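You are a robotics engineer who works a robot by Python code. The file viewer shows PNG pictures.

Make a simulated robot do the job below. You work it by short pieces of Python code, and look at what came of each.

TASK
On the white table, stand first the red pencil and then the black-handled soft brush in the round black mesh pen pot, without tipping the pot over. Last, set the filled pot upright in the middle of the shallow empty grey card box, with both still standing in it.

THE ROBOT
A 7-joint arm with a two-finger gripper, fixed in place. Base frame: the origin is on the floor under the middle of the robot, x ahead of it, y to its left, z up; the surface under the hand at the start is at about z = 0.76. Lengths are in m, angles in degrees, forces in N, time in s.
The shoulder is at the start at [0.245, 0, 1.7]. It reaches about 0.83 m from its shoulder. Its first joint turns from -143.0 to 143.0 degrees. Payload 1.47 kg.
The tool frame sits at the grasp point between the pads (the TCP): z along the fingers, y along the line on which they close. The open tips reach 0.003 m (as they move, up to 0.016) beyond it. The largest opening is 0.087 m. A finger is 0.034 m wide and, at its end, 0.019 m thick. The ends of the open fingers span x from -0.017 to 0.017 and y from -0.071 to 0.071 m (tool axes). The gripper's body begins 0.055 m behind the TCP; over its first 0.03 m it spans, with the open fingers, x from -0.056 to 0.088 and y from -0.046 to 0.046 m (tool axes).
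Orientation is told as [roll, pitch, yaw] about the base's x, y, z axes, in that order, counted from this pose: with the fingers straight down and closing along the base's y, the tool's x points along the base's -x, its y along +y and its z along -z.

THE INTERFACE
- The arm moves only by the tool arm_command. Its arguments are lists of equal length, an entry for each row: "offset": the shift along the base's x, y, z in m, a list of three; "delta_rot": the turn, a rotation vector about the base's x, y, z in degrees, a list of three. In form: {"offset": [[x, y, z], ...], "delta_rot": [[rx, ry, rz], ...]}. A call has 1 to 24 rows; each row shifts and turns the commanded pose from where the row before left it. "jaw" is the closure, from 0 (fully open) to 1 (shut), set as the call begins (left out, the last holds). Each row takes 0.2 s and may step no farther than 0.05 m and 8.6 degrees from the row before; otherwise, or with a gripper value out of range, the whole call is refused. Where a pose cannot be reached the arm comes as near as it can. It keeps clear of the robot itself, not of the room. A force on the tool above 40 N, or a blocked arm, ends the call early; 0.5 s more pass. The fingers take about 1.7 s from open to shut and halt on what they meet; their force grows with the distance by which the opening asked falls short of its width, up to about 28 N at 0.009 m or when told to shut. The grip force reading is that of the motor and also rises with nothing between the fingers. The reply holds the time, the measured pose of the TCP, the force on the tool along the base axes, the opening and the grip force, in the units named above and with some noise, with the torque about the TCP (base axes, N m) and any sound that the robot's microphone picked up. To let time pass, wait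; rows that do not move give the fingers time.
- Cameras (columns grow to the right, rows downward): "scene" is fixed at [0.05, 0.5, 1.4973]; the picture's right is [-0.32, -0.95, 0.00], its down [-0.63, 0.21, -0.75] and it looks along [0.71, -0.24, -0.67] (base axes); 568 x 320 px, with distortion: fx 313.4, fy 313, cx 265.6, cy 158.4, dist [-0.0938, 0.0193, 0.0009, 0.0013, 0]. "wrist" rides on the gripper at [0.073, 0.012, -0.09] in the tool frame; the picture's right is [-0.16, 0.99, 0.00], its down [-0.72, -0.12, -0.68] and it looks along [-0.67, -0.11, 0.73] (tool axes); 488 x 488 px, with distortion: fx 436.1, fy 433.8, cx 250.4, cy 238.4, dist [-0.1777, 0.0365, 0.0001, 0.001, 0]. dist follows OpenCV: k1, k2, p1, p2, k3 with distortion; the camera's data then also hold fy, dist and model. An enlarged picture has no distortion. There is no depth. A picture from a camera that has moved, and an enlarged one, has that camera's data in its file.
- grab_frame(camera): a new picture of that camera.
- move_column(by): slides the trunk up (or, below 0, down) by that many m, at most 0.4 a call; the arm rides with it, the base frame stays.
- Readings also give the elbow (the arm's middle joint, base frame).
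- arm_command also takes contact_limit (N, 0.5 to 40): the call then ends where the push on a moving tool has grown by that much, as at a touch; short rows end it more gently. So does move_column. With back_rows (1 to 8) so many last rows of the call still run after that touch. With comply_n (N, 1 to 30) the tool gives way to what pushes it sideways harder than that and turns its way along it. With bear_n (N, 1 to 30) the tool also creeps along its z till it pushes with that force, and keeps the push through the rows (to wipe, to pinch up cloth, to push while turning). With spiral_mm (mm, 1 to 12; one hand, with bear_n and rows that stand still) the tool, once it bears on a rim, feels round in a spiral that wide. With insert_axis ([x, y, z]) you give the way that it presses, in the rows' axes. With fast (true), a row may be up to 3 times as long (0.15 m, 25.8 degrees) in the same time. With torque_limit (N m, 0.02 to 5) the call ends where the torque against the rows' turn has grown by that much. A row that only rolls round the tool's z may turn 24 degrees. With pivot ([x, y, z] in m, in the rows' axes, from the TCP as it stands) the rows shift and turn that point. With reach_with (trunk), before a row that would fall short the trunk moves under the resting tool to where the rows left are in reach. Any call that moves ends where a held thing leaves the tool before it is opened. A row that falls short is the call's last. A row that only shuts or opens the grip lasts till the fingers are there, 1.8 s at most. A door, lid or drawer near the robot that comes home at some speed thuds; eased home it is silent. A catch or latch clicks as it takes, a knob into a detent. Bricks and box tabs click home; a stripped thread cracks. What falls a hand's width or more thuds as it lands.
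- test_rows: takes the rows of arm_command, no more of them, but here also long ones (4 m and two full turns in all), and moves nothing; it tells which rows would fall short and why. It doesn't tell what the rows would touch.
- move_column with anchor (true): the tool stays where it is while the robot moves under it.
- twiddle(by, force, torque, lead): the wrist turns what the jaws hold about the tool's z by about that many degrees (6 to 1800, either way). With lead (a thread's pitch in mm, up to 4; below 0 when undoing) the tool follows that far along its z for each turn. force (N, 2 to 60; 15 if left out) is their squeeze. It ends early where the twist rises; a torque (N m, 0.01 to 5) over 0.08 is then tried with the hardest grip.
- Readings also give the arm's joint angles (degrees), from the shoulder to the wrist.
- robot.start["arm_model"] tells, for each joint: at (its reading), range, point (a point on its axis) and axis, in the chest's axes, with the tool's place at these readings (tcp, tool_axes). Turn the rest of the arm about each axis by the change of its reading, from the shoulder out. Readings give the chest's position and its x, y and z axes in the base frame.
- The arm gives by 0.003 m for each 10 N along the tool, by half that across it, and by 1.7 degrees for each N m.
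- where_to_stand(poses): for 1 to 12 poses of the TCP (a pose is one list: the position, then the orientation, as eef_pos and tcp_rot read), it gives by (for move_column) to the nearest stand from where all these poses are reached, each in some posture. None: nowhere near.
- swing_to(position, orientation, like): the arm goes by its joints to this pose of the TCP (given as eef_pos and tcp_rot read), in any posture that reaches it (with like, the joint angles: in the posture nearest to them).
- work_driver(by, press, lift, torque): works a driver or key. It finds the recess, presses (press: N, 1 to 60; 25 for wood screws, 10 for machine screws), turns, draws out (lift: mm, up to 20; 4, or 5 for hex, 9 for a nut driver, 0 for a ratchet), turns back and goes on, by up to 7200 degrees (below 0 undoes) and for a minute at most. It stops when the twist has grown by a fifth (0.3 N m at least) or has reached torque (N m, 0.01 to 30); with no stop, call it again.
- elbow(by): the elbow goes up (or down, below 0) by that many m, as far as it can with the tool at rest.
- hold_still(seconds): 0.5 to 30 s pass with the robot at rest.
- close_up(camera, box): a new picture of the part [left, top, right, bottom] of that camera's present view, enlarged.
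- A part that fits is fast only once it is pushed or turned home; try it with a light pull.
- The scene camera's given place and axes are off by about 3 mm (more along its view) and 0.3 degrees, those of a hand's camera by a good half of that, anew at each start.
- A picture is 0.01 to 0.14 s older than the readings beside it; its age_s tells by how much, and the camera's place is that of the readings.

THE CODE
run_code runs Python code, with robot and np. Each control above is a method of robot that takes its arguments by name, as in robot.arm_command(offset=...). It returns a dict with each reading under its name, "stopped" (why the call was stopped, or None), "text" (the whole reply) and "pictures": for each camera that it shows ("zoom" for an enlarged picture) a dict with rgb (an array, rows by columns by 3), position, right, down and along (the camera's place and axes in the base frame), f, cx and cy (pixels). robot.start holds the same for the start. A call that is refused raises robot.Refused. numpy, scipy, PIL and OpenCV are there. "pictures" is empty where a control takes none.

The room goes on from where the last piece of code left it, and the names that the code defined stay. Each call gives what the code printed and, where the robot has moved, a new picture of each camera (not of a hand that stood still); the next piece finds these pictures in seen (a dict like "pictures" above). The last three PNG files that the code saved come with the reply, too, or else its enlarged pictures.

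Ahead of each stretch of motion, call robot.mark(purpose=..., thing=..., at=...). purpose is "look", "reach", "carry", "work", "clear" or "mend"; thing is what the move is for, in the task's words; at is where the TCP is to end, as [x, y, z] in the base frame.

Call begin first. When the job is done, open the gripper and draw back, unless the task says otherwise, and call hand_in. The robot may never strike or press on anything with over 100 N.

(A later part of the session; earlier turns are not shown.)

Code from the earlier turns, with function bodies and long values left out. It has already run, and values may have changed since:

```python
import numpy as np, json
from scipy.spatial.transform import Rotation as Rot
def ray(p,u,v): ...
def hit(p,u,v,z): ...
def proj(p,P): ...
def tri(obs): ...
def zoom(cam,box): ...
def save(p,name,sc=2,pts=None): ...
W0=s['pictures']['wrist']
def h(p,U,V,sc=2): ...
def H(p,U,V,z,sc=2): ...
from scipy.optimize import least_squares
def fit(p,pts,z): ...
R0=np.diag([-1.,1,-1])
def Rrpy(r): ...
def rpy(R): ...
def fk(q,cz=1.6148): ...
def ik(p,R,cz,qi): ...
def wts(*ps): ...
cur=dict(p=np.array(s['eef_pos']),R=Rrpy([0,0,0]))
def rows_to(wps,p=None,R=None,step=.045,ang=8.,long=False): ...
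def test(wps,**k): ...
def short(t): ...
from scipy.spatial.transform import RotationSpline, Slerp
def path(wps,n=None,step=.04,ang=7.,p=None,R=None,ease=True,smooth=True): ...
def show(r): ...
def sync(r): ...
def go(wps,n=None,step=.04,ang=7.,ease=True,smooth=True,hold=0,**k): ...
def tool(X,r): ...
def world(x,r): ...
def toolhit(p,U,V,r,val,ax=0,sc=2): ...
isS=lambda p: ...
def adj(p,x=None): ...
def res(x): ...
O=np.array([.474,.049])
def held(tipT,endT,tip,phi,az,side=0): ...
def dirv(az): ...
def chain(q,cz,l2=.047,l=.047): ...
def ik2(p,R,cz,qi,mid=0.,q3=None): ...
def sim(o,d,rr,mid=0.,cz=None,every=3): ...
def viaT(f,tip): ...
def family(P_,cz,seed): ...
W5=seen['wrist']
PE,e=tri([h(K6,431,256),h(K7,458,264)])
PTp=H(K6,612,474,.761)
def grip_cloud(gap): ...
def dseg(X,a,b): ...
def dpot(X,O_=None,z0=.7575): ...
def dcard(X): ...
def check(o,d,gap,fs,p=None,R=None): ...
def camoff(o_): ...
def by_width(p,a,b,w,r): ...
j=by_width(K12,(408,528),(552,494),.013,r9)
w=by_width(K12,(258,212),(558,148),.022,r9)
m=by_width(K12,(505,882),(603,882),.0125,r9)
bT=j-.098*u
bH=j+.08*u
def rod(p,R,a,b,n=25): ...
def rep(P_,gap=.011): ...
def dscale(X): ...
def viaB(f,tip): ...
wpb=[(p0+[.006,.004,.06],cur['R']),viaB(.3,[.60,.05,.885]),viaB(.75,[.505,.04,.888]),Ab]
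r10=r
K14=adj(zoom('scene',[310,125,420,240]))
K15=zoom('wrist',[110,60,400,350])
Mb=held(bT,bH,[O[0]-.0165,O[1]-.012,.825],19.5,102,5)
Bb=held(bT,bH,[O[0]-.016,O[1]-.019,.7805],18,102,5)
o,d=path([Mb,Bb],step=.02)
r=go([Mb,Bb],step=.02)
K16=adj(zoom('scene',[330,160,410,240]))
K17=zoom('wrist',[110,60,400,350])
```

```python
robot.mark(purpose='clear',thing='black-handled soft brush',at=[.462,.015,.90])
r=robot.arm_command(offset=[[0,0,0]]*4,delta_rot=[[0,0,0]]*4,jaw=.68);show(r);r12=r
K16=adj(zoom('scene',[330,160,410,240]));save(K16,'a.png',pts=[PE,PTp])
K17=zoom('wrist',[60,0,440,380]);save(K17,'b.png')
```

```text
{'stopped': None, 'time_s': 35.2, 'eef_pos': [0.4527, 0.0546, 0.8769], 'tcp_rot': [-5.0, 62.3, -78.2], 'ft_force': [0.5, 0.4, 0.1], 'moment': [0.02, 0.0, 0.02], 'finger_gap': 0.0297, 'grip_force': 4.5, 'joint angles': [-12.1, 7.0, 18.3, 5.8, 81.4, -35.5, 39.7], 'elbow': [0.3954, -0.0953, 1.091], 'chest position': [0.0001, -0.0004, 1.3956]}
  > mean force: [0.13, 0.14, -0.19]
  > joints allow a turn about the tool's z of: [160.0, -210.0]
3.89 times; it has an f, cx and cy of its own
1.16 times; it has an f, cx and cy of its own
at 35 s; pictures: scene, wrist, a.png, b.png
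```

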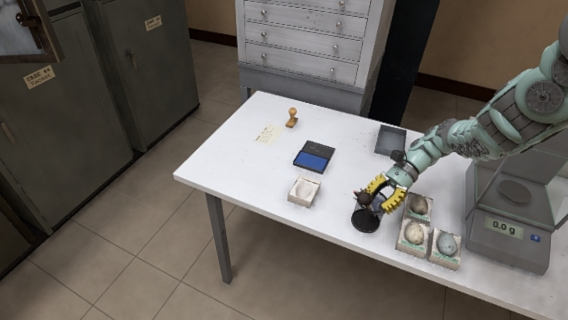

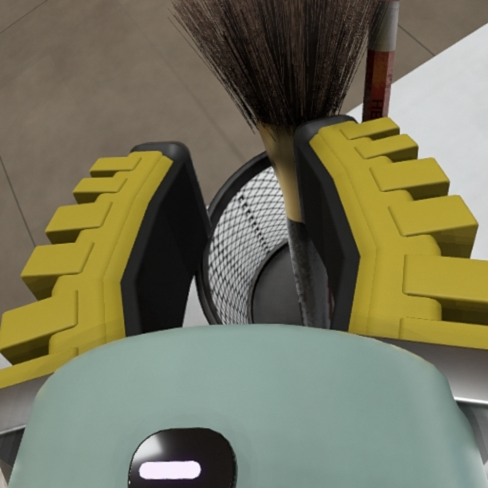

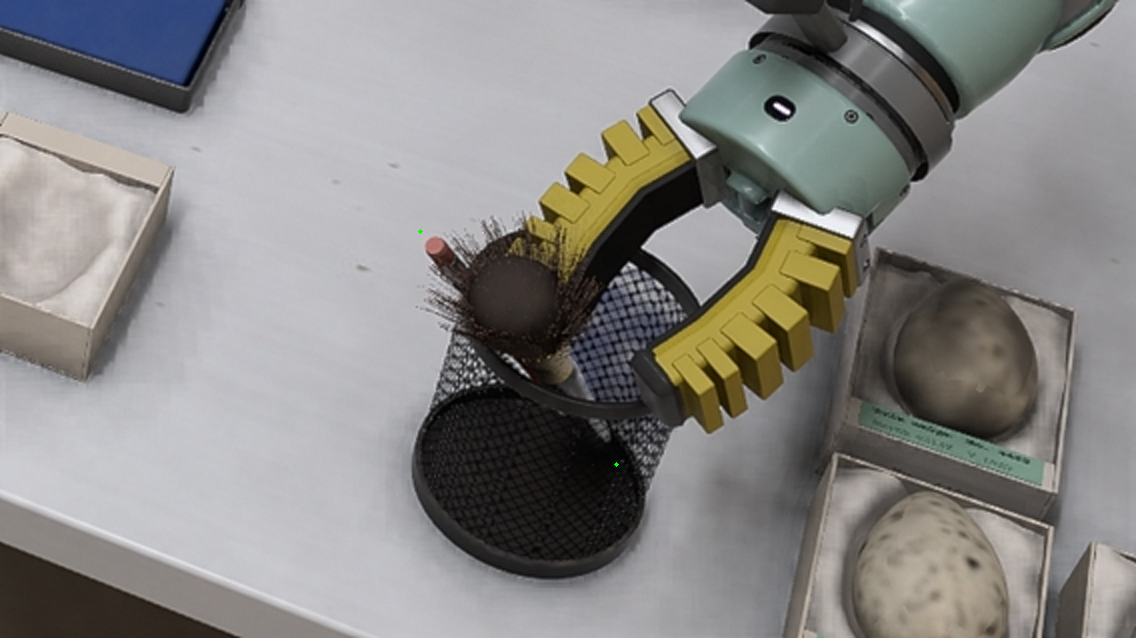

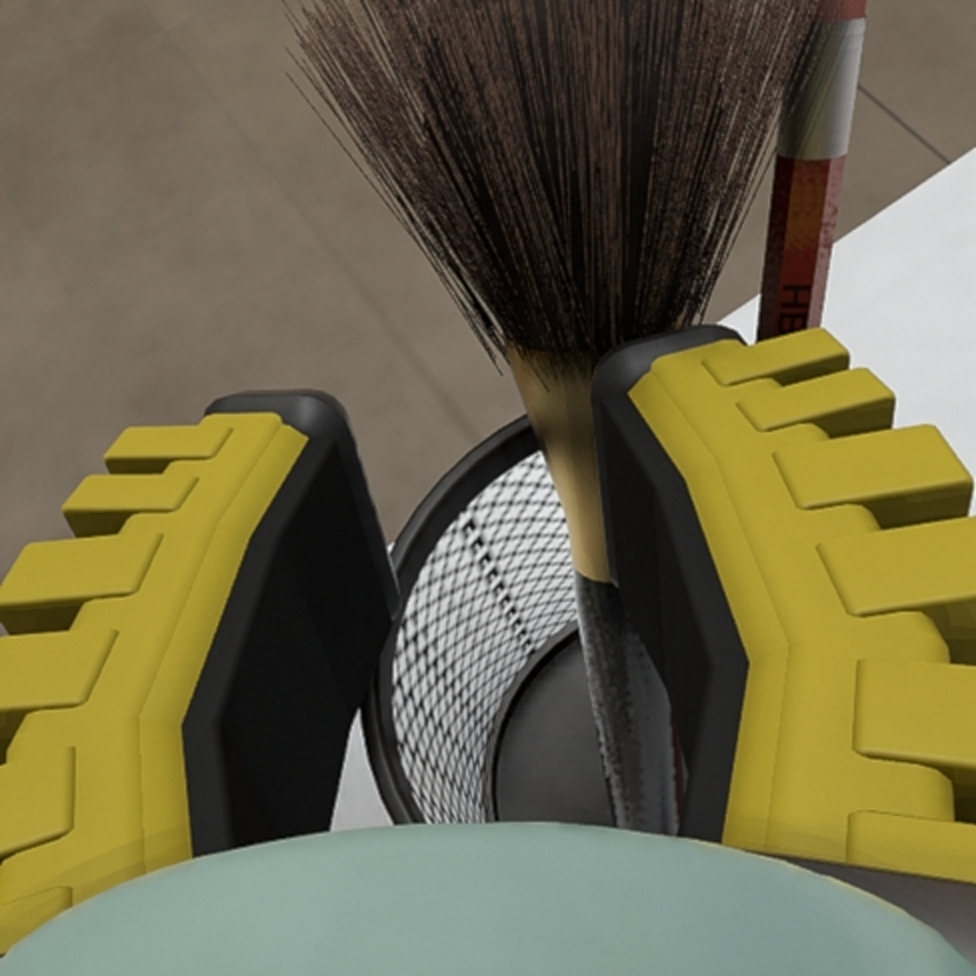

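```python
import os
print(sorted(os.listdir('.')))
C=np.array([.8424+.7773+.6662+.7299,-.2455-.3208-.2238-.1479])/4;print(C)
def pinch(Oc,yaw,beta,hh=.014,z0=.7575,gam=0.):
    """right-hand rim pinch; yaw = direction the fingers point"""
    Tn=np.r_[dirv(yaw),0];N=np.r_[dirv(yaw+90),0]
    R=Rrpy([0,-beta,yaw])@Rot.from_euler('x',gam,degrees=True).as_matrix()
    ridge=np.r_[Oc,z0+.0945-hh]-N*.0375
    return ridge-.007*R[:,2],R
for beta in(25,30,35,40,45,50):
  for yaw in(-25,-40):
    out=[]
    for zz in(.7595,.81):
        best=None;qq=np.array([25,25,0,0,0,-15,0.])
        for cz in np.arange(1.10,1.32,.01):
            q_,e=ik2(*pinch(C,yaw,beta,z0=zz),cz,qq)
            if e<.3: best=(round(cz,2),q_.round().astype(int).tolist());qq=q_
        out.append(best)
    print(beta,yaw,out)
```

```text
['.link', '.mark', '.new', '.shown', 'a.png', 'b.png', 'c.png', 'now.json', 'pics', 'printed.txt']
[ 0.7539 -0.2345]
25 -25 [(np.float64(1.26), [28, 23, 1, 2, 3, -18, -6]), (np.float64(1.31), [21, 24, 6, 0, 8, -16, -10])]
25 -40 [(np.float64(1.28), [22, 23, 3, 0, -6, -15, 17]), (np.float64(1.31), [6, 24, 13, 0, 5, -16, 9])]
30 -25 [(np.float64(1.29), [29, 22, 0, 0, 4, -12, -7]), (np.float64(1.31), [27, 19, 2, 8, 5, -19, -6])]
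30 -40 [(np.float64(1.3), [24, 20, 1, 2, -10, -14, 20]), (np.float64(1.31), [-6, 22, 20, 0, 12, -14, 6])]
35 -25 [(np.float64(1.3), [29, 19, 0, 4, 5, -12, -8]), (np.float64(1.31), [28, 16, 1, 10, 5, -19, -6])]
35 -40 [(np.float64(1.31), [24, 18, 1, 4, -13, -13, 23]), (np.float64(1.31), [-8, 17, 21, 6, 17, -16, 14])]
40 -25 [(np.float64(1.31), [30, 17, 0, 4, 7, -10, -9]), (np.float64(1.31), [28, 15, 1, 12, 5, -17, -6])]
40 -40 [(np.float64(1.31), [23, 16, 1, 7, -16, -12, 26]), (np.float64(1.31), [24, 14, 0, 13, -12, -19, 19])]
45 -25 [(np.float64(1.31), [30, 16, 0, 6, 8, -9, -11]), (np.float64(1.31), [29, 13, 1, 13, 6, -16, -7])]
45 -40 [(np.float64(1.31), [22, 14, 1, 8, -21, -11, 31]), (np.float64(1.31), [24, 12, 0, 14, -16, -17, 21])]
50 -25 [(np.float64(1.31), [31, 14, 0, 6, 11, -7, -15]), (np.float64(1.31), [29, 12, 1, 13, 7, -13, -8])]
50 -40 [(np.float64(1.31), [21, 13, 1, 8, -28, -9, 39]), (np.float64(1.31), [24, 11, 0, 14, -19, -15, 25])]
at 35 s; pictures: none, as the robot has not moved
```

```python
def fam2(P_,cz,seeds=([0,-10,0,30,0,-30,0],[-30,0,20,25,50,-30,30],[30,0,-20,25,-50,-30,-30])):
    out=[]
    for q3 in(-30,-15,0,15,30):
        for sd in seeds:
            qq,e=ik2(*P_,cz,np.array(sd,float),0,q3)
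            if e<.5 and abs(qq[2]-q3)<3:
                pts=chain(qq,cz)[2];out.append((qq.round().astype(int).tolist(),round(float(dscale(pts).min()),3),round(float(pts[:13,2].min()),3)));break
    return out
for cz in(1.27,1.30,1.396):
    for yaw in(-15,5):
        for dz in(0,.06):
            print(cz,yaw,dz,fam2(pinch(O,yaw,30,z0=.7575+dz),cz))
for cz in(1.26,1.275,1.29): print(cz,fam2(pinch(C,-35,30,z0=.7595),cz,([25,25,0,0,0,-15,0.],)))
```

```text
1.27 -15 0 []
1.27 -15 0.06 []
1.27 5 0 []
1.27 5 0.06 []
1.3 -15 0 [([-30, -10, -30, 37, -47, -21, -1], 0.245, 1.031), ([-30, -11, -15, 37, -35, -26, 19], 0.245, 1.009), ([-25, -12, 0, 37, -19, -29, 37], 0.245, 1.0)]
1.3 -15 0.06 []
1.3 5 0 [([-10, -11, -30, 37, -27, -24, -45], 0.217, 1.032), ([-6, -12, -15, 37, -13, -26, -24], 0.217, 1.01), ([0, -12, 0, 37, 2, -27, -4], 0.216, 0.999), ([5, -11, 15, 37, 17, -26, 15], 0.206, 1.009), ([8, -11, 30, 37, 30, -23, 37], 0.176, 1.032)]
1.3 5 0.06 []
1.396 -15 0 [([43, -15, -30, 26, -15, -12, -68], 0.245, 1.04), ([3, -10, -15, 27, -28, -15, 3], 0.245, 1.035), ([-23, -10, 0, 28, -21, -20, 45], 0.245, 1.035), ([-46, -11, 15, 28, -5, -24, 81], 0.167, 1.038), ([-74, -14, 30, 28, 18, -24, 121], 0.13, 1.044)]
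1.396 -15 0.06 [([-9, -11, -30, 33, -40, -17, -13], 0.245, 1.094), ([-19, -11, -15, 33, -32, -22, 15], 0.245, 1.091), ([-24, -12, 0, 34, -19, -26, 40], 0.245, 1.086), ([-26, -12, 15, 34, -2, -27, 63], 0.195, 1.093), ([-29, -12, 30, 34, 15, -27, 87], 0.152, 1.098)]
1.396 5 0 [([57, -14, -30, 27, -13, -19, -100], 0.217, 1.042), ([24, -11, -15, 28, -3, -18, -50], 0.217, 1.036), ([-1, -10, 0, 28, 3, -18, -6], 0.216, 1.034), ([-26, -11, 15, 28, 7, -17, 40], 0.181, 1.036), ([-60, -14, 30, 27, 13, -18, 94], 0.114, 1.041)]
1.396 5 0.06 [([10, -11, -30, 33, -21, -22, -59], 0.217, 1.095), ([4, -11, -15, 33, -9, -23, -31], 0.217, 1.092), ([0, -11, 0, 34, 2, -23, -5], 0.217, 1.085), ([-5, -11, 15, 33, 14, -22, 22], 0.202, 1.091), ([-12, -11, 30, 33, 23, -20, 50], 0.161, 1.095)]
1.26 [([50, 19, -15, 6, -24, -18, 15], 0.115, 1.036), ([27, 18, 0, 9, -5, -20, 9], 0.136, 1.034), ([4, 19, 15, 6, 13, -18, 5], 0.156, 1.035)]
1.275 [([51, 21, -15, 2, -24, -15, 21], 0.114, 1.038), ([27, 18, 0, 8, -5, -18, 10], 0.136, 1.035), ([3, 21, 15, 1, 13, -14, 1], 0.169, 1.038)]
1.29 [([27, 19, 0, 5, -6, -16, 11], 0.14, 1.037)]
at 35 s; pictures: none, as the robot has not moved
```

```python
Jb,e=tri([h(K16,561,374),h(K17,612,578)]);print('junction',Jb,e)
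PE2,e=tri([h(K16,435,246),h(K17,843,-30)]);print('pencil top',PE2,e)
print('ferrule',tri([h(K16,449,272),h(K17,809,155)]))
print('core',[H(K16,512,297,z) for z in(.88,.89,.90,.91)], 'low',H(K16,622,455,.763))
print('wide',by_width(K17,(508,348),(640,350),.022,r12),world(by_width(K17,(508,348),(640,350),.022,r12),r12))
def camtool(p,U,V,x,sc=2):
    o,d=ray(*h(p,U,V,sc));Mw=np.array([p['right'],p['down'],p['along']]).T
    Mt=R0.T@np.array([W0['right'],W0['down'],W0['along']]).T
    d=Mt@np.linalg.solve(Mw,d);o=np.array([.073,.012,-.09]);return o+d*(x-o[0])/d[0]
for n,pp in(('pencil L',[(178,142),(226,162),(193,206),(140,282)]),('pencil R',[(262,157),(305,187),(343,260)])): print(n,[camtool(W5,U,V,.016,1).round(4).tolist() for U,V in pp])
for n,pp in(('brush L',[(307,336),(265,470),(112,742)]),('brush R',[(567,305),(625,425),(767,668)])): print(n,[camtool(K15,U,V,.016).round(4).tolist() for U,V in pp])
for n,pp in(('open L',[(307,437),(247,550),(183,722)]),('open R',[(630,393),(682,475),(749,660)])): print(n,[camtool(K17,U,V,.016).round(4).tolist() for U,V in pp])
```

```text
junction [0.4617 0.0656 0.8432] [0.0011, 0.0011]
pencil top [0.4827 0.1134 0.9017] [0.0003, 0.0003]
ferrule (array([0.4822, 0.1048, 0.886 ]), [0.0006, 0.0006])
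core [array([0.4709, 0.0869, 0.88  ]), array([0.464 , 0.0936, 0.89  ]), array([0.4572, 0.1003, 0.9   ]), array([0.4503, 0.107 , 0.91  ])] low [0.471  0.0114 0.763 ]
wide [-0.0105  0.0126  0.065 ] [0.4485 0.1083 0.837 ]
pencil L [[0.016, -0.0173, 0.0152], [0.016, -0.0032, 0.0013], [0.016, -0.0099, -0.0149], [0.016, -0.0182, -0.0362]]
pencil R [[0.016, 0.0058, 0.0013], [0.016, 0.0149, -0.0131], [0.016, 0.0196, -0.0362]]
brush L [[0.016, -0.0106, 0.0064], [0.016, -0.0121, -0.0109], [0.016, -0.0185, -0.0357]]
brush R [[0.016, 0.0103, 0.0056], [0.016, 0.0135, -0.0111], [0.016, 0.0194, -0.0356]]
open L [[0.016, -0.0176, 0.0057], [0.016, -0.0209, -0.0135], [0.016, -0.0223, -0.0353]]
open R [[0.016, 0.0178, 0.0054], [0.016, 0.0211, -0.0105], [0.016, 0.0227, -0.0354]]
at 35 s; pictures: none, as the robot has not moved
```

```python
BL=np.array([.468,.015,.762]);ub=(Jb-BL)/np.linalg.norm(Jb-BL);print(ub,np.linalg.norm(Jb-BL))
PL=np.array([.479,.014,.761])
def dbrush(X,core=False):
    t=np.clip((X-BL)@ub,0,.18);rad=np.interp(t,[0,.098,.128,.18],[.0065,.0065,.011,.017 if core else .03])
    return np.linalg.norm(X-BL-t[:,None]*ub,axis=1)-rad
dpen=lambda X:dseg(X,PL,PE2)-.004
print([tool(BL+t*ub,r12).round(3) for t in(.09,.11,.13,.15)])
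def pinch(Oc,yaw,beta,hh=.013,z0=.7575,T0=.002,rr=.0375):
    Tn=np.r_[dirv(yaw),0];N=np.r_[dirv(yaw+90),0];R=Rrpy([0,-beta,yaw])
    return np.r_[Oc,z0+.0945-hh]-N*rr+T0*Tn-.006*R[:,2],R
for gap in(.018,.021):
  for yaw in(-5,15,30,45):
    p,R=pinch(O,yaw,33);X=p+grip_cloud(gap)@R.T
    print(gap,yaw,p.round(4),'brush %.4f pen %.4f pot %.4f'%(dbrush(X).min(),dpen(X).min(),dpot(X).min()))
```

```text
[-0.0655  0.528   0.8467] 0.09588364419288194
[array([-0.032,  0.013,  0.022]), array([-0.012,  0.014,  0.024]), array([0.008, 0.015, 0.025]), array([0.028, 0.016, 0.026])]
0.018 -5 [0.4695 0.0118 0.844 ] brush -0.0004 pen 0.0124 pot 0.0034
0.018 15 [0.4825 0.0124 0.844 ] brush 0.0028 pen 0.0117 pot 0.0034
0.018 30 [0.4917 0.0159 0.844 ] brush 0.0050 pen 0.0104 pot 0.0034
0.018 45 [0.4996 0.0216 0.844 ] brush 0.0071 pen 0.0083 pot 0.0034
0.021 -5 [0.4695 0.0118 0.844 ] brush -0.0016 pen 0.0113 pot 0.0037
0.021 15 [0.4825 0.0124 0.844 ] brush 0.0015 pen 0.0106 pot 0.0037
0.021 30 [0.4917 0.0159 0.844 ] brush 0.0038 pen 0.0093 pot 0.0037
0.021 45 [0.4996 0.0216 0.844 ] brush 0.0059 pen 0.0072 pot 0.0037
at 35 s; pictures: none, as the robot has not moved
```

```python
Pp=pinch(O,35,33);pre=(Pp[0]+[0,0,.045],Pp[1])
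Rm=Slerp([0,1],Rot.from_matrix([cur['R'],Pp[1]]))
wp=[(cur['p']-.036*cur['R'][:,2]+[0,0,.004],cur['R']),([.475,.008,.908],Rm(.45).as_matrix()),pre]
o,d=path(wp,ang=7.5);print(len(o),robot.test_rows(offset=o,delta_rot=d)['text'])
check(o,d,.03,[dbrush,dpen,dpot])
q=sim(o,d,r12,every=2)
print(short(test([(Pp[0]+[0,0,.045],Pp[1]),Pp])['text']))
```

```text
21 every row is in reach
0 [0.457 0.042 0.888] [ -5.  62. -77.] [0.003 0.012 0.009]
1 [0.463 0.025 0.899] [ -3.  62. -75.] [0.022 0.032 0.02 ]
2 [0.466 0.02  0.902] [  6.  58. -63.] [0.035 0.045 0.026]
3 [0.468 0.016 0.904] [ 13.  54. -53.] [0.038 0.051 0.026]
4 [0.469 0.013 0.905] [ 18.  49. -45.] [0.039 0.054 0.026]
5 [0.47  0.011 0.906] [ 21.  43. -38.] [0.04  0.056 0.027]
6 [0.471 0.01  0.907] [ 23.  37. -32.] [0.039 0.058 0.028]
7 [0.472 0.009 0.908] [ 25.  32. -27.] [0.039 0.058 0.028]
8 [0.473 0.008 0.908] [ 25.  26. -22.] [0.038 0.058 0.029]
9 [0.475 0.008 0.908] [ 26.  20. -18.] [0.036 0.058 0.031]
10 [0.477 0.008 0.908] [ 25.  14. -13.] [0.034 0.057 0.032]
11 [0.478 0.008 0.907] [25.  8. -9.] [0.033 0.056 0.033]
12 [0.48  0.008 0.906] [23.  2. -5.] [0.032 0.055 0.033]
13 [0.482 0.009 0.905] [22. -4. -0.] [0.031 0.053 0.032]
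14 [0.484 0.009 0.903] [20. -9.  5.] [0.031 0.05  0.03 ]
15 [0.486 0.01  0.901] [ 17. -14.  10.] [0.03  0.048 0.027]
16 [0.488 0.011 0.899] [ 14. -20.  15.] [0.029 0.044 0.025]
17 [0.49  0.013 0.896] [ 10. -24.  21.] [0.028 0.041 0.023]
18 [0.492 0.015 0.893] [  6. -29.  27.] [0.025 0.036 0.022]
19 [0.494 0.017 0.89 ] [  2. -32.  32.] [0.023 0.033 0.021]
20 [0.494 0.018 0.889] [ -0. -33.  35.] [0.022 0.031 0.02 ]
0 [-11.   8.  19.   6.  80. -36.  39.] 0.0 elbow [ 0.401 -0.102  1.096] scale 0.113 minz 1.008
2 [-12.   7.  22.   8.  82. -37.  37.] 0.0 elbow [ 0.402 -0.114  1.108] scale 0.106 minz 1.034
4 [-14.   5.  24.  11.  87. -36.  35.] 0.0 elbow [ 0.39  -0.12   1.115] scale 0.103 minz 1.057
6 [-14.   2.  26.  15.  90. -34.  31.] 0.0 elbow [ 0.377 -0.125  1.122] scale 0.099 minz 1.076
8 [-13.   0.  28.  19.  91. -32.  28.] 0.0 elbow [ 0.363 -0.129  1.129] scale 0.099 minz 1.092
10 [-11.  -1.  30.  22.  89. -29.  23.] 0.0 elbow [ 0.349 -0.131  1.136] scale 0.102 minz 1.103
12 [ -8.  -3.  31.  25.  85. -26.  18.] 0.0 elbow [ 0.334 -0.132  1.14 ] scale 0.108 minz 1.109
14 [ -7.  -5.  32.  27.  79. -23.  12.] 0.0 elbow [ 0.317 -0.131  1.14 ] scale 0.115 minz 1.107
16 [ -6.  -7.  32.  28.  72. -20.   5.] 0.0 elbow [ 0.298 -0.129  1.137] scale 0.12 minz 1.099
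18 [ -9.  -8.  31.  28.  63. -16.  -3.] 0.0 elbow [ 0.28  -0.126  1.129] scale 0.126 minz 1.084
20 [-11.  -9.  30.  28.  57. -14.  -8.] 0.0 elbow [ 0.272 -0.125  1.123] scale 0.129 minz 1.073
ok
at 35 s; pictures: scene, wrist
```

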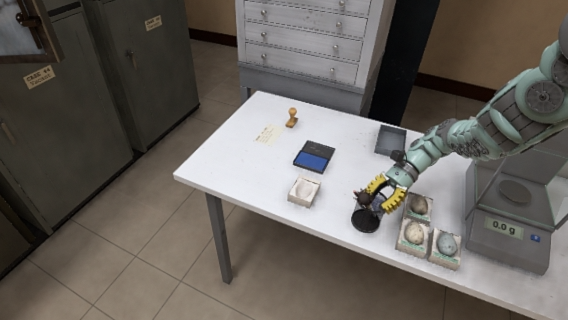

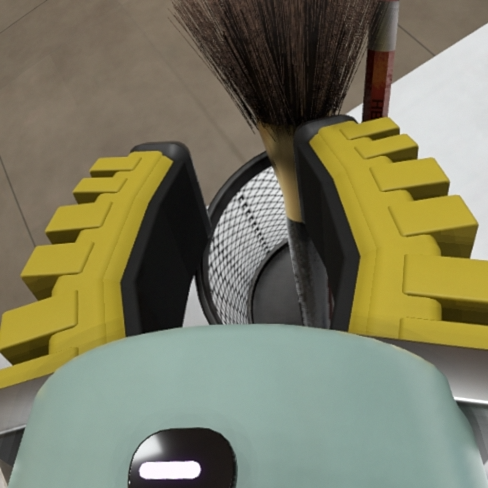

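```python
robot.mark(purpose='reach',thing='round black mesh pen pot',at=Pp[0].round(3).tolist())
r=go(wp,ang=7.5);r13=r
circ=lambda Oc,z,rad,n=24:[[Oc[0]+rad*np.cos(a),Oc[1]+rad*np.sin(a),z] for a in np.linspace(0,2*np.pi,n,endpoint=False)]
K18=adj(zoom('scene',[330,160,410,240]));save(K18,'a.png',pts=[PE2,PL,BL,Jb])
K19=zoom('wrist',[140,0,488,340]);save(K19,'b.png',pts=circ(O,.852,.0415)+circ(O,.7575,.042))
```

```text
{'stopped': None, 'time_s': 39.9, 'eef_pos': [0.4933, 0.0175, 0.8889], 'tcp_rot': [-0.4, -32.9, 35.3], 'ft_force': [0.0, 0.3, 0.2], 'moment': [0.0, 0.02, -0.02], 'finger_gap': 0.0297, 'grip_force': 4.4, 'joint angles': [-7.3, -9.2, 28.6, 28.4, 55.5, -14.7, -10.4], 'elbow': [0.2652, -0.1231, 1.1171], 'chest position': [0.0002, -0.0003, 1.3931]}
  > joints allow a turn about the tool's z of: [290.0, -10.0]
3.89 times; it has an f, cx and cy of its own
1.26 times; it has an f, cx and cy of its own
at 40 s; pictures: scene, wrist, a.png, b.png
```

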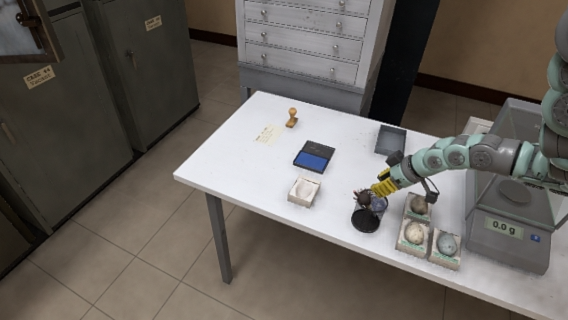

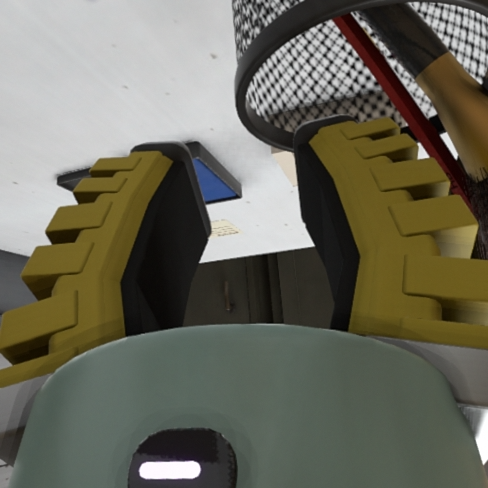

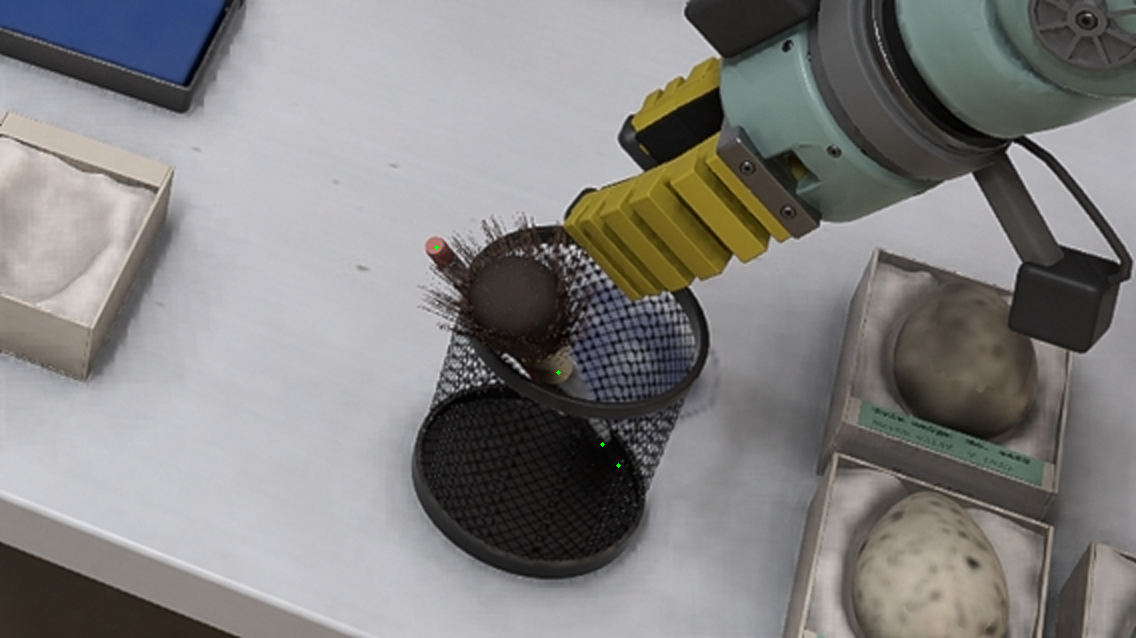

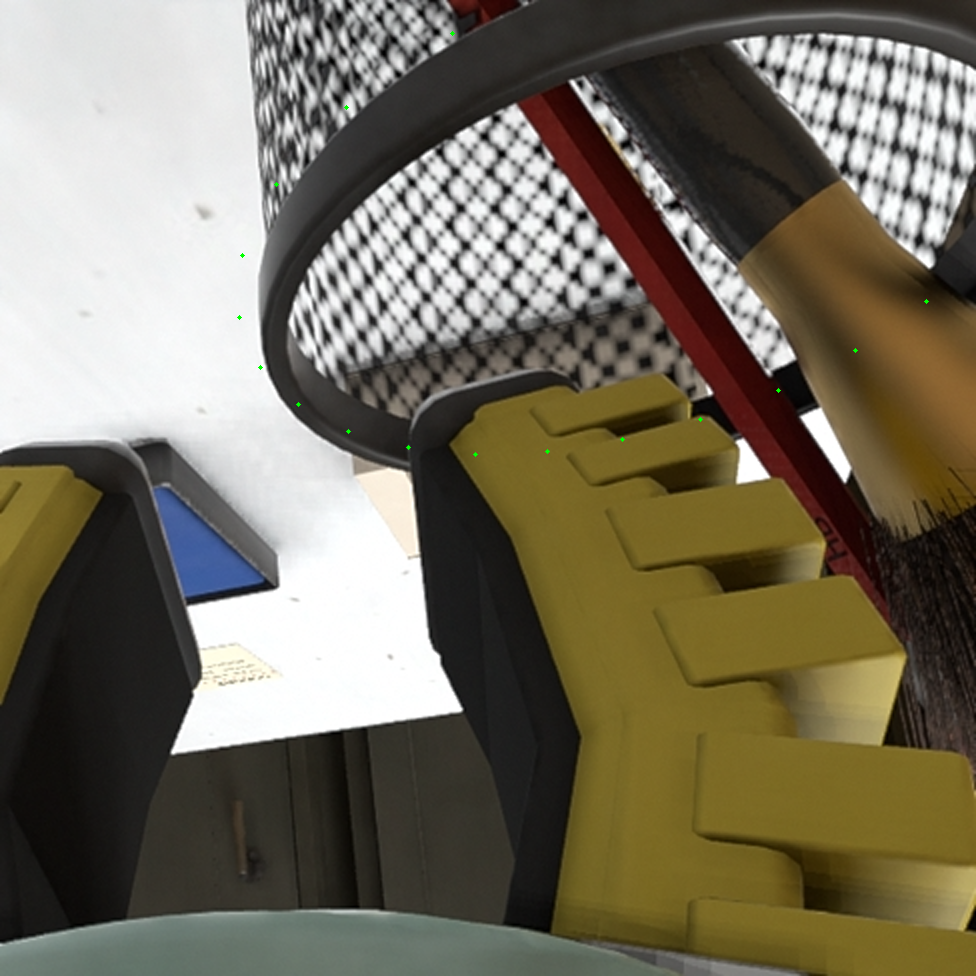

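```python
inn=[(289,310),(310,260),(350,213),(420,161),(500,111),(600,72),(700,47),(800,35),(900,42),(970,65)]
out=[(260,310),(266,358),(287,405),(330,442),(400,469),(745,436),(810,409)]
def fr(a):
    return np.r_[[np.linalg.norm(H(K19,U,V,a[2])[:2]-a[:2])-(a[3]-.0028) for U,V in inn],[np.linalg.norm(H(K19,U,V,a[2]-.0005)[:2]-a[:2])-a[3] for U,V in out],(a[3]-.0415)*3]
f_=least_squares(fr,[*O,.852,.0415]);print(f_.x,f_.fun.round(4))
Mt=R0.T@np.array([W0['right'],W0['down'],W0['along']]).T
Rc=np.array([K19['right'],K19['down'],K19['along']]).T@np.linalg.inv(Mt);pc=K19['position']-Rc@[.073,.012,-.09]
print('tcp by camera data',pc,rpy(Rc),'reading',r13['eef_pos'],'cmd',cur['p'])
print('junction',tri([h(K19,790,222),h(K18,561,374)]))
save(K19,'b.png',pts=circ(f_.x[:2],f_.x[2],f_.x[3],48))
```

```text
[0.4751 0.0521 0.8556 0.0415] [ 0.0002  0.0004  0.0002 -0.0004 -0.0001 -0.0002 -0.0002 -0.      0.0001  0.0002  0.0004 -0.0004 -0.0002 -0.0001  0.0001  0.0001 -0.0002 -0.    ]
tcp by camera data [0.4947 0.0171 0.8882] [ -0.3621 -33.0549  35.168 ] reading [0.4933, 0.0175, 0.8889] cmd [0.4945 0.0176 0.889 ]
junction (array([0.4612, 0.0662, 0.8464]), [0.0022, 0.0022])
at 40 s; pictures: b.png
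```

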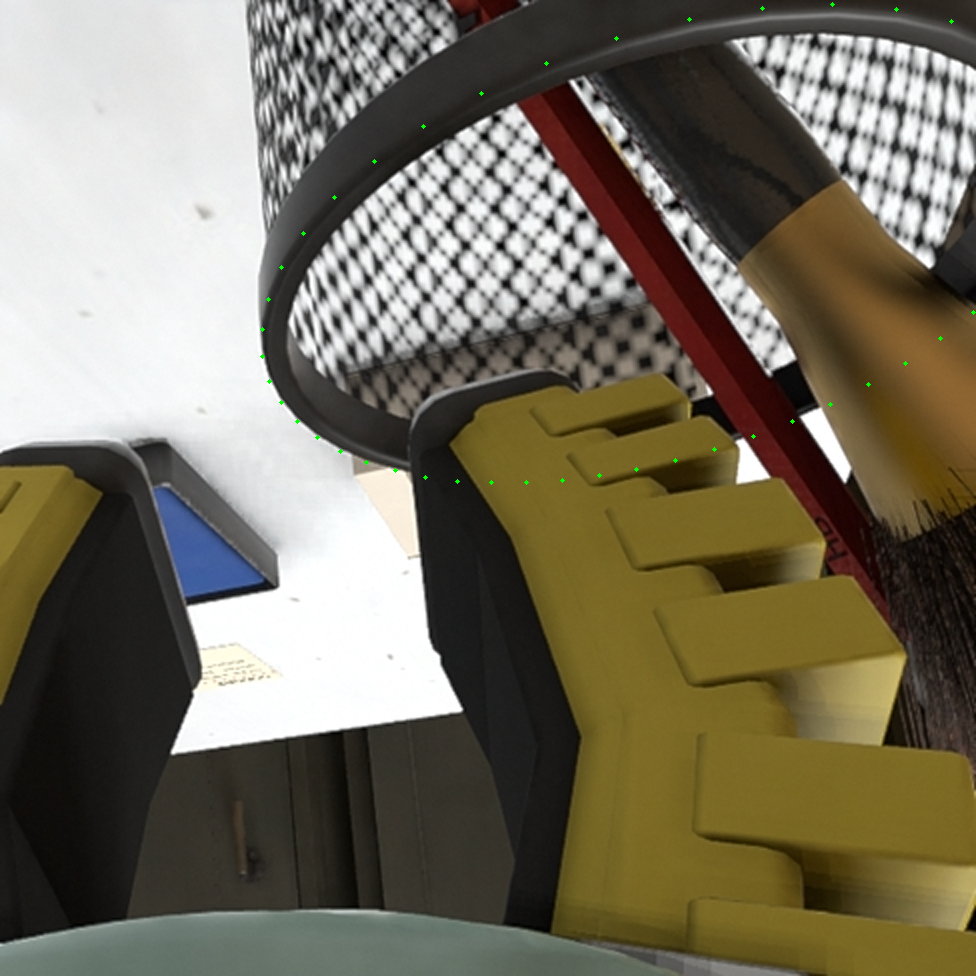

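```python
rel=f_.x[:3]-pc;des=Pp[0]-np.r_[O,.852];dl=rel+des;print(dl)
r=go([(cur['p']+[dl[0],dl[1],-.012],cur['R']),(cur['p']+dl,cur['R'])],n=4,jaw=.78,contact_limit=4);r14=r
K20=adj(zoom('scene',[330,160,410,240]));save(K20,'a.png',pts=[PE2,PL,BL,Jb])
K21=zoom('wrist',[140,0,488,340]);save(K21,'b.png',pts=circ(f_.x[:2],f_.x[2],.0415,48))
```

```text
[ 0.0009  0.0035 -0.0406]
{'stopped': None, 'time_s': 41.9, 'eef_pos': [0.4933, 0.0206, 0.8469], 'tcp_rot': [0.2, -32.9, 35.0], 'ft_force': [0.7, 0.3, 0.6], 'moment': [0.0, 0.0, 0.01], 'finger_gap': 0.0215, 'grip_force': 4.9, 'joint angles': [-18.7, -8.7, 22.1, 24.6, 51.0, -12.7, -15.9], 'elbow': [0.2682, -0.1057, 1.0901], 'chest position': [0.0002, -0.0003, 1.393]}
  > joints allow a turn about the tool's z of: [310.0, -10.0]
3.89 times; it has an f, cx and cy of its own
1.26 times; it has an f, cx and cy of its own
at 42 s; pictures: scene, wrist, a.png, b.png
```

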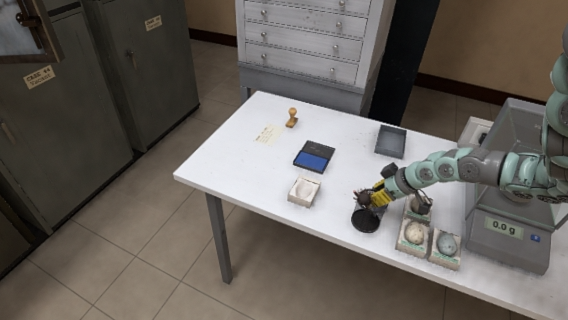

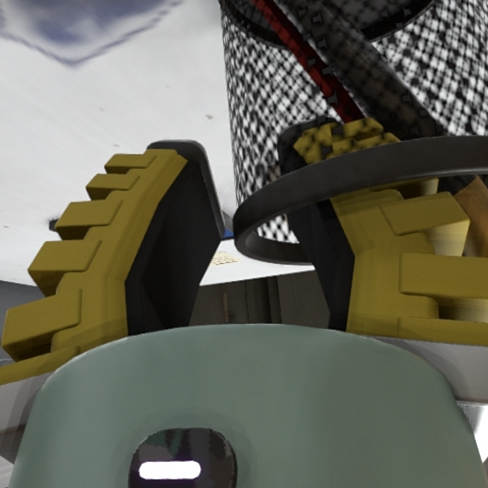

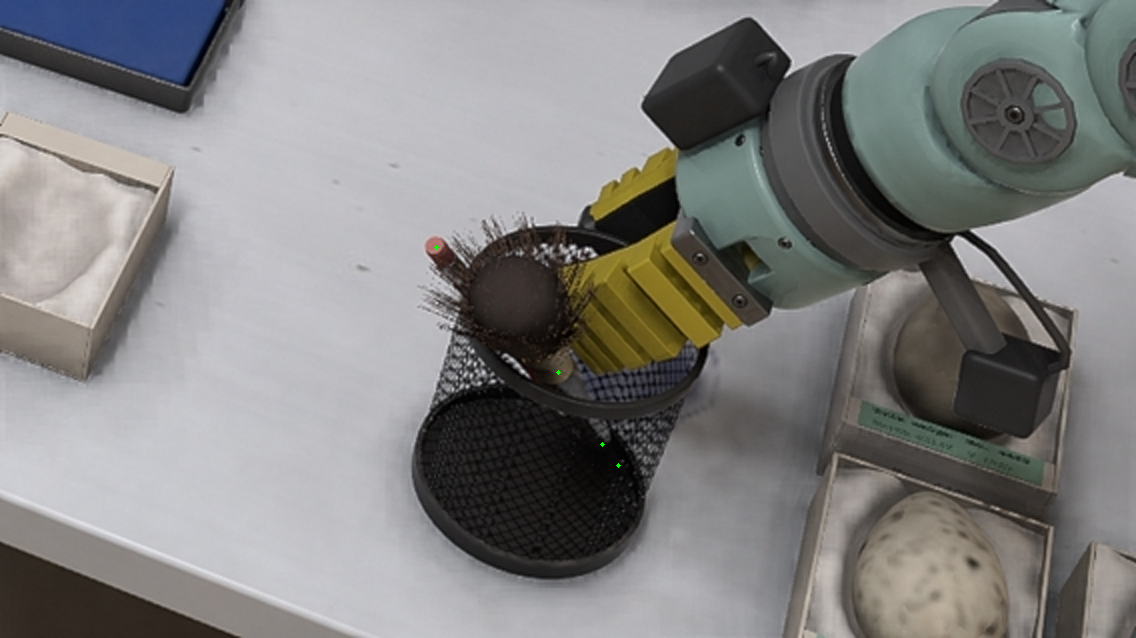

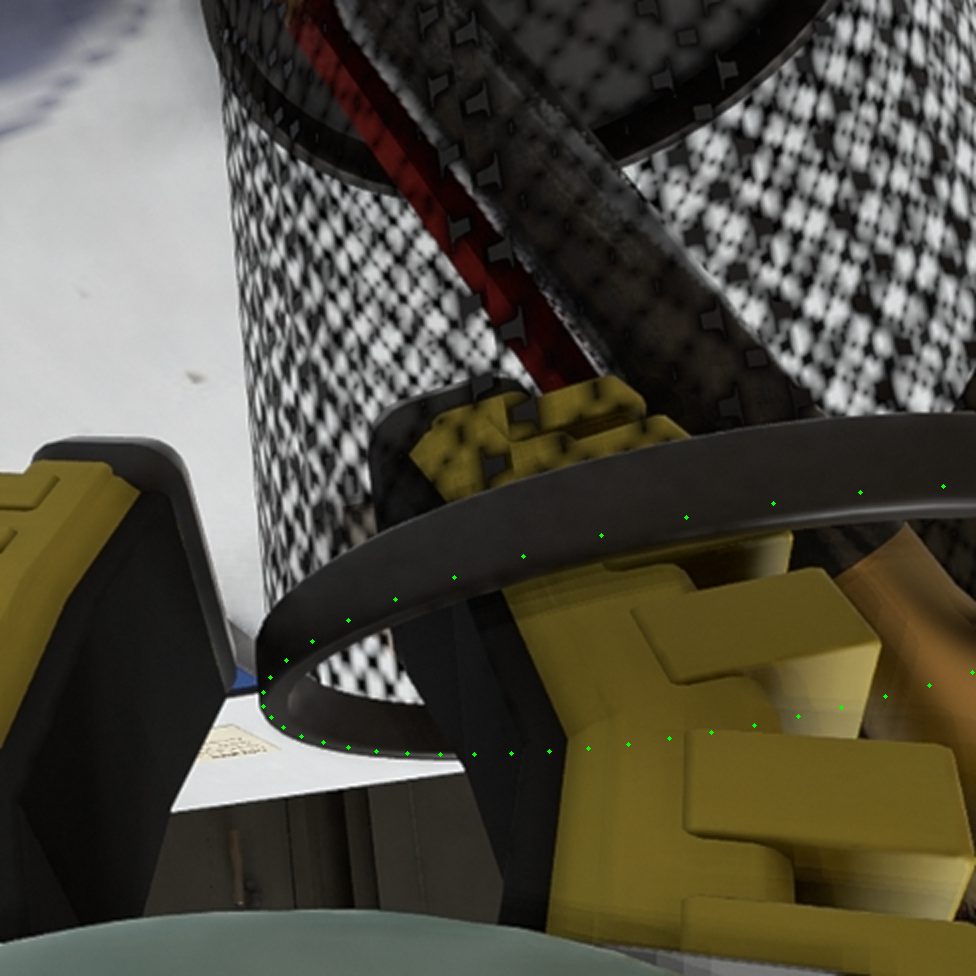

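```python
r=robot.arm_command(offset=[[0,0,0]],delta_rot=[[0,0,0]],jaw=1);show(r);r15=r
K22=adj(zoom('scene',[330,160,410,240]));save(K22,'a.png',pts=[PE2,PL,BL,Jb]+circ(O,.7575,.042))
K23=zoom('wrist',[140,0,488,340]);save(K23,'b.png',pts=circ(f_.x[:2],f_.x[2],.0415,48))
```

```text
{'stopped': None, 'time_s': 43.5, 'eef_pos': [0.494, 0.0208, 0.8493], 'tcp_rot': [0.2, -32.9, 35.1], 'ft_force': [-0.8, -0.4, 3.5], 'moment': [0.04, 0.05, -0.06], 'finger_gap': 0.0003, 'grip_force': 24.6, 'joint angles': [-18.4, -8.7, 22.4, 24.7, 51.6, -12.7, -15.9], 'elbow': [0.2691, -0.1088, 1.0913], 'chest position': [0.0003, -0.0003, 1.3931]}
  > mean force: [-0.12, -0.22, 0.53]
  > joints allow a turn about the tool's z of: [310.0, -10.0]
3.89 times; it has an f, cx and cy of its own
1.26 times; it has an f, cx and cy of its own
at 44 s; pictures: scene, wrist, a.png, b.png
```

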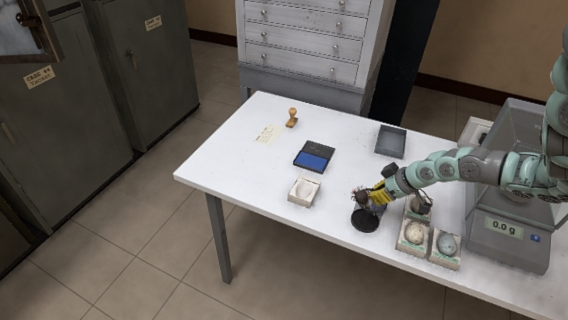

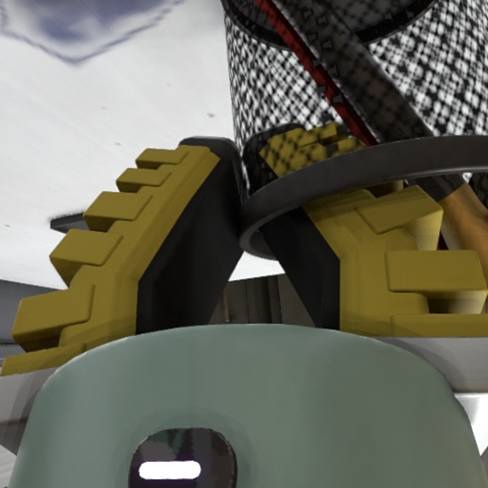

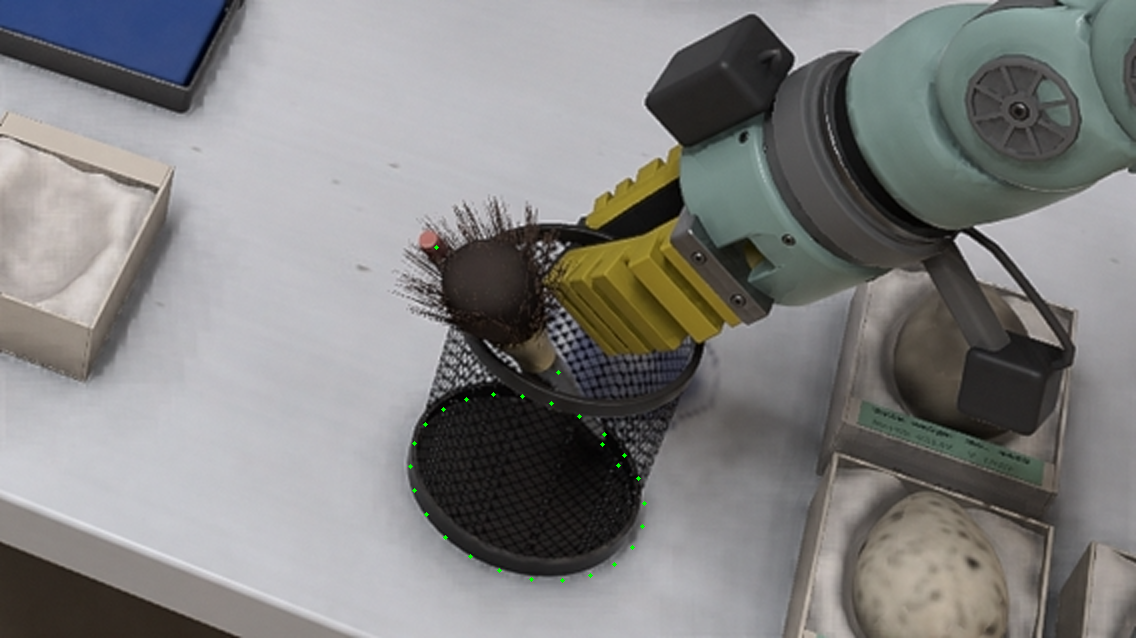

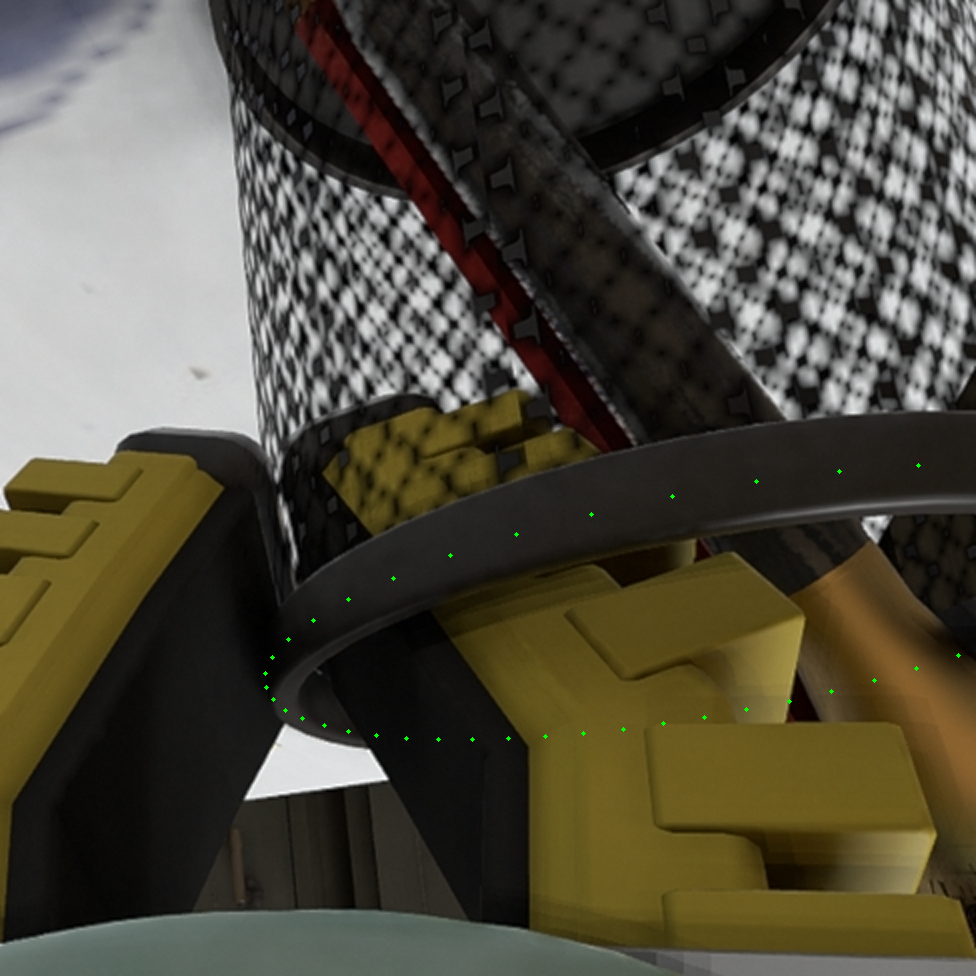

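```python
def campose(p):
    Rc=np.array([p['right'],p['down'],p['along']]).T@np.linalg.inv(Mt);Rc=Rot.from_matrix(Rc).as_matrix();return p['position']-Rc@[.073,.012,-.09],Rc
pc15,Rc15=campose(K23);print(pc15,rpy(Rc15),cur['p'])
rimT=Rc15.T@(np.array([.4751,.0531,.8556])-pc15);upT=Rc15.T@[0,0,1.];print(rimT,upT)
def potpose(Oc,z0,yaw):
    R=Rrpy([0,-33,yaw]);return np.r_[Oc,z0+.0965]-R@rimT,R
for yaw in(-20,-28):
  for dz in(.10,.115):
    E=potpose(C,.7595+dz,yaw)
    Rm=Slerp([0,1],Rot.from_matrix([cur['R'],E[1]]))
    wp=[(cur['p']+[.003,0,.04],cur['R']),(cur['p']+[.07,-.05,.085],Rm(.25).as_matrix()),E]
    o,d=path(wp,n=20);print(yaw,dz,E[0],len(o),robot.test_rows(offset=o,delta_rot=d)['text']);q=sim(o,d,r15)
    print('   final',dscale(chain(q,1.393-dz)[2]).min())
```

```text
[0.4943 0.0197 0.8494] [  0.1688 -33.0545  35.0825] [0.4953 0.0211 0.8485]
[-0.0063  0.0384 -0.0032] [-0.5454  0.0025 -0.8381]
-20 0.1 [ 0.7375 -0.2694  0.9499] 20 every row is in reach
0 [-16.  -9.  24.  26.  52. -13. -14.] 0.0 elbow [ 0.268 -0.112  1.097] scale 0.135 minz 1.045
3 [ -2.  -8.  30.  30.  55. -17.  -5.] 0.0 elbow [ 0.275 -0.118  1.124] scale 0.133 minz 1.094
6 [ -0.  -4.  30.  28.  59. -19.  -1.] 0.0 elbow [ 0.312 -0.127  1.134] scale 0.116 minz 1.118
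9 [ -3.  -1.  29.  24.  58. -20.  -1.] 0.0 elbow [ 0.344 -0.131  1.135] scale 0.103 minz 1.124
12 [ -6.   3.  27.  20.  55. -20.  -4.] 0.0 elbow [ 0.383 -0.13   1.137] scale 0.104 minz 1.128
15 [ -5.  10.  23.  13.  46. -19. -14.] 0.0 elbow [ 0.435 -0.124  1.147] scale 0.131 minz 1.132
18 [ 14.  19.  11.   4.  25. -15. -23.] 0.0 elbow [ 0.498 -0.141  1.184] scale 0.178 minz 1.136
19 [ 22.  21.   6.   1.  19. -13. -23.] 0.0 elbow [ 0.507 -0.151  1.195] scale 0.178 minz 1.137
   final 0.13852983551411666
-20 0.115 [ 0.7375 -0.2694  0.9649] 20 every row is in reach
0 [-16.  -9.  24.  26.  52. -13. -14.] 0.0 elbow [ 0.268 -0.112  1.097] scale 0.135 minz 1.045
3 [ -2.  -8.  29.  30.  55. -17.  -5.] 0.0 elbow [ 0.275 -0.118  1.123] scale 0.133 minz 1.094
6 [ -0.  -4.  30.  28.  59. -19.  -1.] 0.0 elbow [ 0.312 -0.128  1.134] scale 0.116 minz 1.118
9 [ -2.  -1.  29.  25.  59. -20.   0.] 0.0 elbow [ 0.345 -0.132  1.139] scale 0.104 minz 1.13
12 [ -5.   3.  28.  20.  56. -21.  -3.] 0.0 elbow [ 0.383 -0.133  1.143] scale 0.105 minz 1.139
15 [ -5.   9.  24.  14.  47. -20. -11.] 0.0 elbow [ 0.433 -0.128  1.153] scale 0.131 minz 1.145
18 [ 10.  18.  14.   6.  27. -16. -21.] 0.0 elbow [ 0.494 -0.139  1.185] scale 0.178 minz 1.15
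19 [ 14.  20.  11.   4.  23. -15. -22.] 0.0 elbow [ 0.502 -0.145  1.194] scale 0.183 minz 1.151
   final 0.13713150774154778
-28 0.1 [ 0.7328 -0.2667  0.9499] 20 every row is in reach
0 [-16.  -9.  24.  26.  52. -13. -14.] 0.0 elbow [ 0.268 -0.112  1.097] scale 0.135 minz 1.045
3 [ -2.  -8.  29.  30.  54. -17.  -4.] 0.0 elbow [ 0.273 -0.117  1.123] scale 0.135 minz 1.094
6 [ -0.  -4.  30.  28.  56. -19.   2.] 0.0 elbow [ 0.31  -0.125  1.132] scale 0.119 minz 1.117
9 [ -3.  -1.  28.  25.  54. -20.   6.] 0.0 elbow [ 0.342 -0.127  1.133] scale 0.106 minz 1.124
12 [ -6.   3.  26.  21.  50. -20.   5.] 0.0 elbow [ 0.38  -0.126  1.136] scale 0.106 minz 1.128
15 [ -7.   9.  23.  14.  41. -19.  -1.] 0.0 elbow [ 0.431 -0.119  1.144] scale 0.131 minz 1.132
18 [  8.  18.  13.   5.  21. -15.  -8.] 0.0 elbow [ 0.495 -0.127  1.176] scale 0.18 minz 1.135
19 [ 12.  19.  10.   4.  16. -14.  -8.] 0.0 elbow [ 0.503 -0.133  1.184] scale 0.186 minz 1.136
   final 0.1459139044715325
-28 0.115 [ 0.7328 -0.2667  0.9649] 20 every row is in reach
0 [-16.  -9.  24.  26.  52. -13. -14.] 0.0 elbow [ 0.268 -0.112  1.097] scale 0.135 minz 1.045
3 [ -2.  -8.  29.  30.  54. -17.  -4.] 0.0 elbow [ 0.274 -0.117  1.123] scale 0.134 minz 1.093
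6 [  0.  -4.  30.  28.  56. -19.   2.] 0.0 elbow [ 0.31  -0.125  1.133] scale 0.119 minz 1.118
9 [ -2.  -1.  29.  26.  54. -20.   7.] 0.0 elbow [ 0.342 -0.129  1.137] scale 0.106 minz 1.129
12 [ -5.   3.  27.  21.  51. -21.   7.] 0.0 elbow [ 0.38  -0.129  1.142] scale 0.107 minz 1.138
15 [ -7.   8.  24.  15.  42. -21.   1.] 0.0 elbow [ 0.429 -0.123  1.15 ] scale 0.131 minz 1.145
18 [  4.  17.  16.   7.  23. -17.  -7.] 0.0 elbow [ 0.491 -0.126  1.178] scale 0.179 minz 1.149
19 [  8.  18.  13.   6.  19. -16.  -7.] 0.0 elbow [ 0.499 -0.131  1.185] scale 0.186 minz 1.15
   final 0.14350497982491567
at 44 s; pictures: scene, wrist
```

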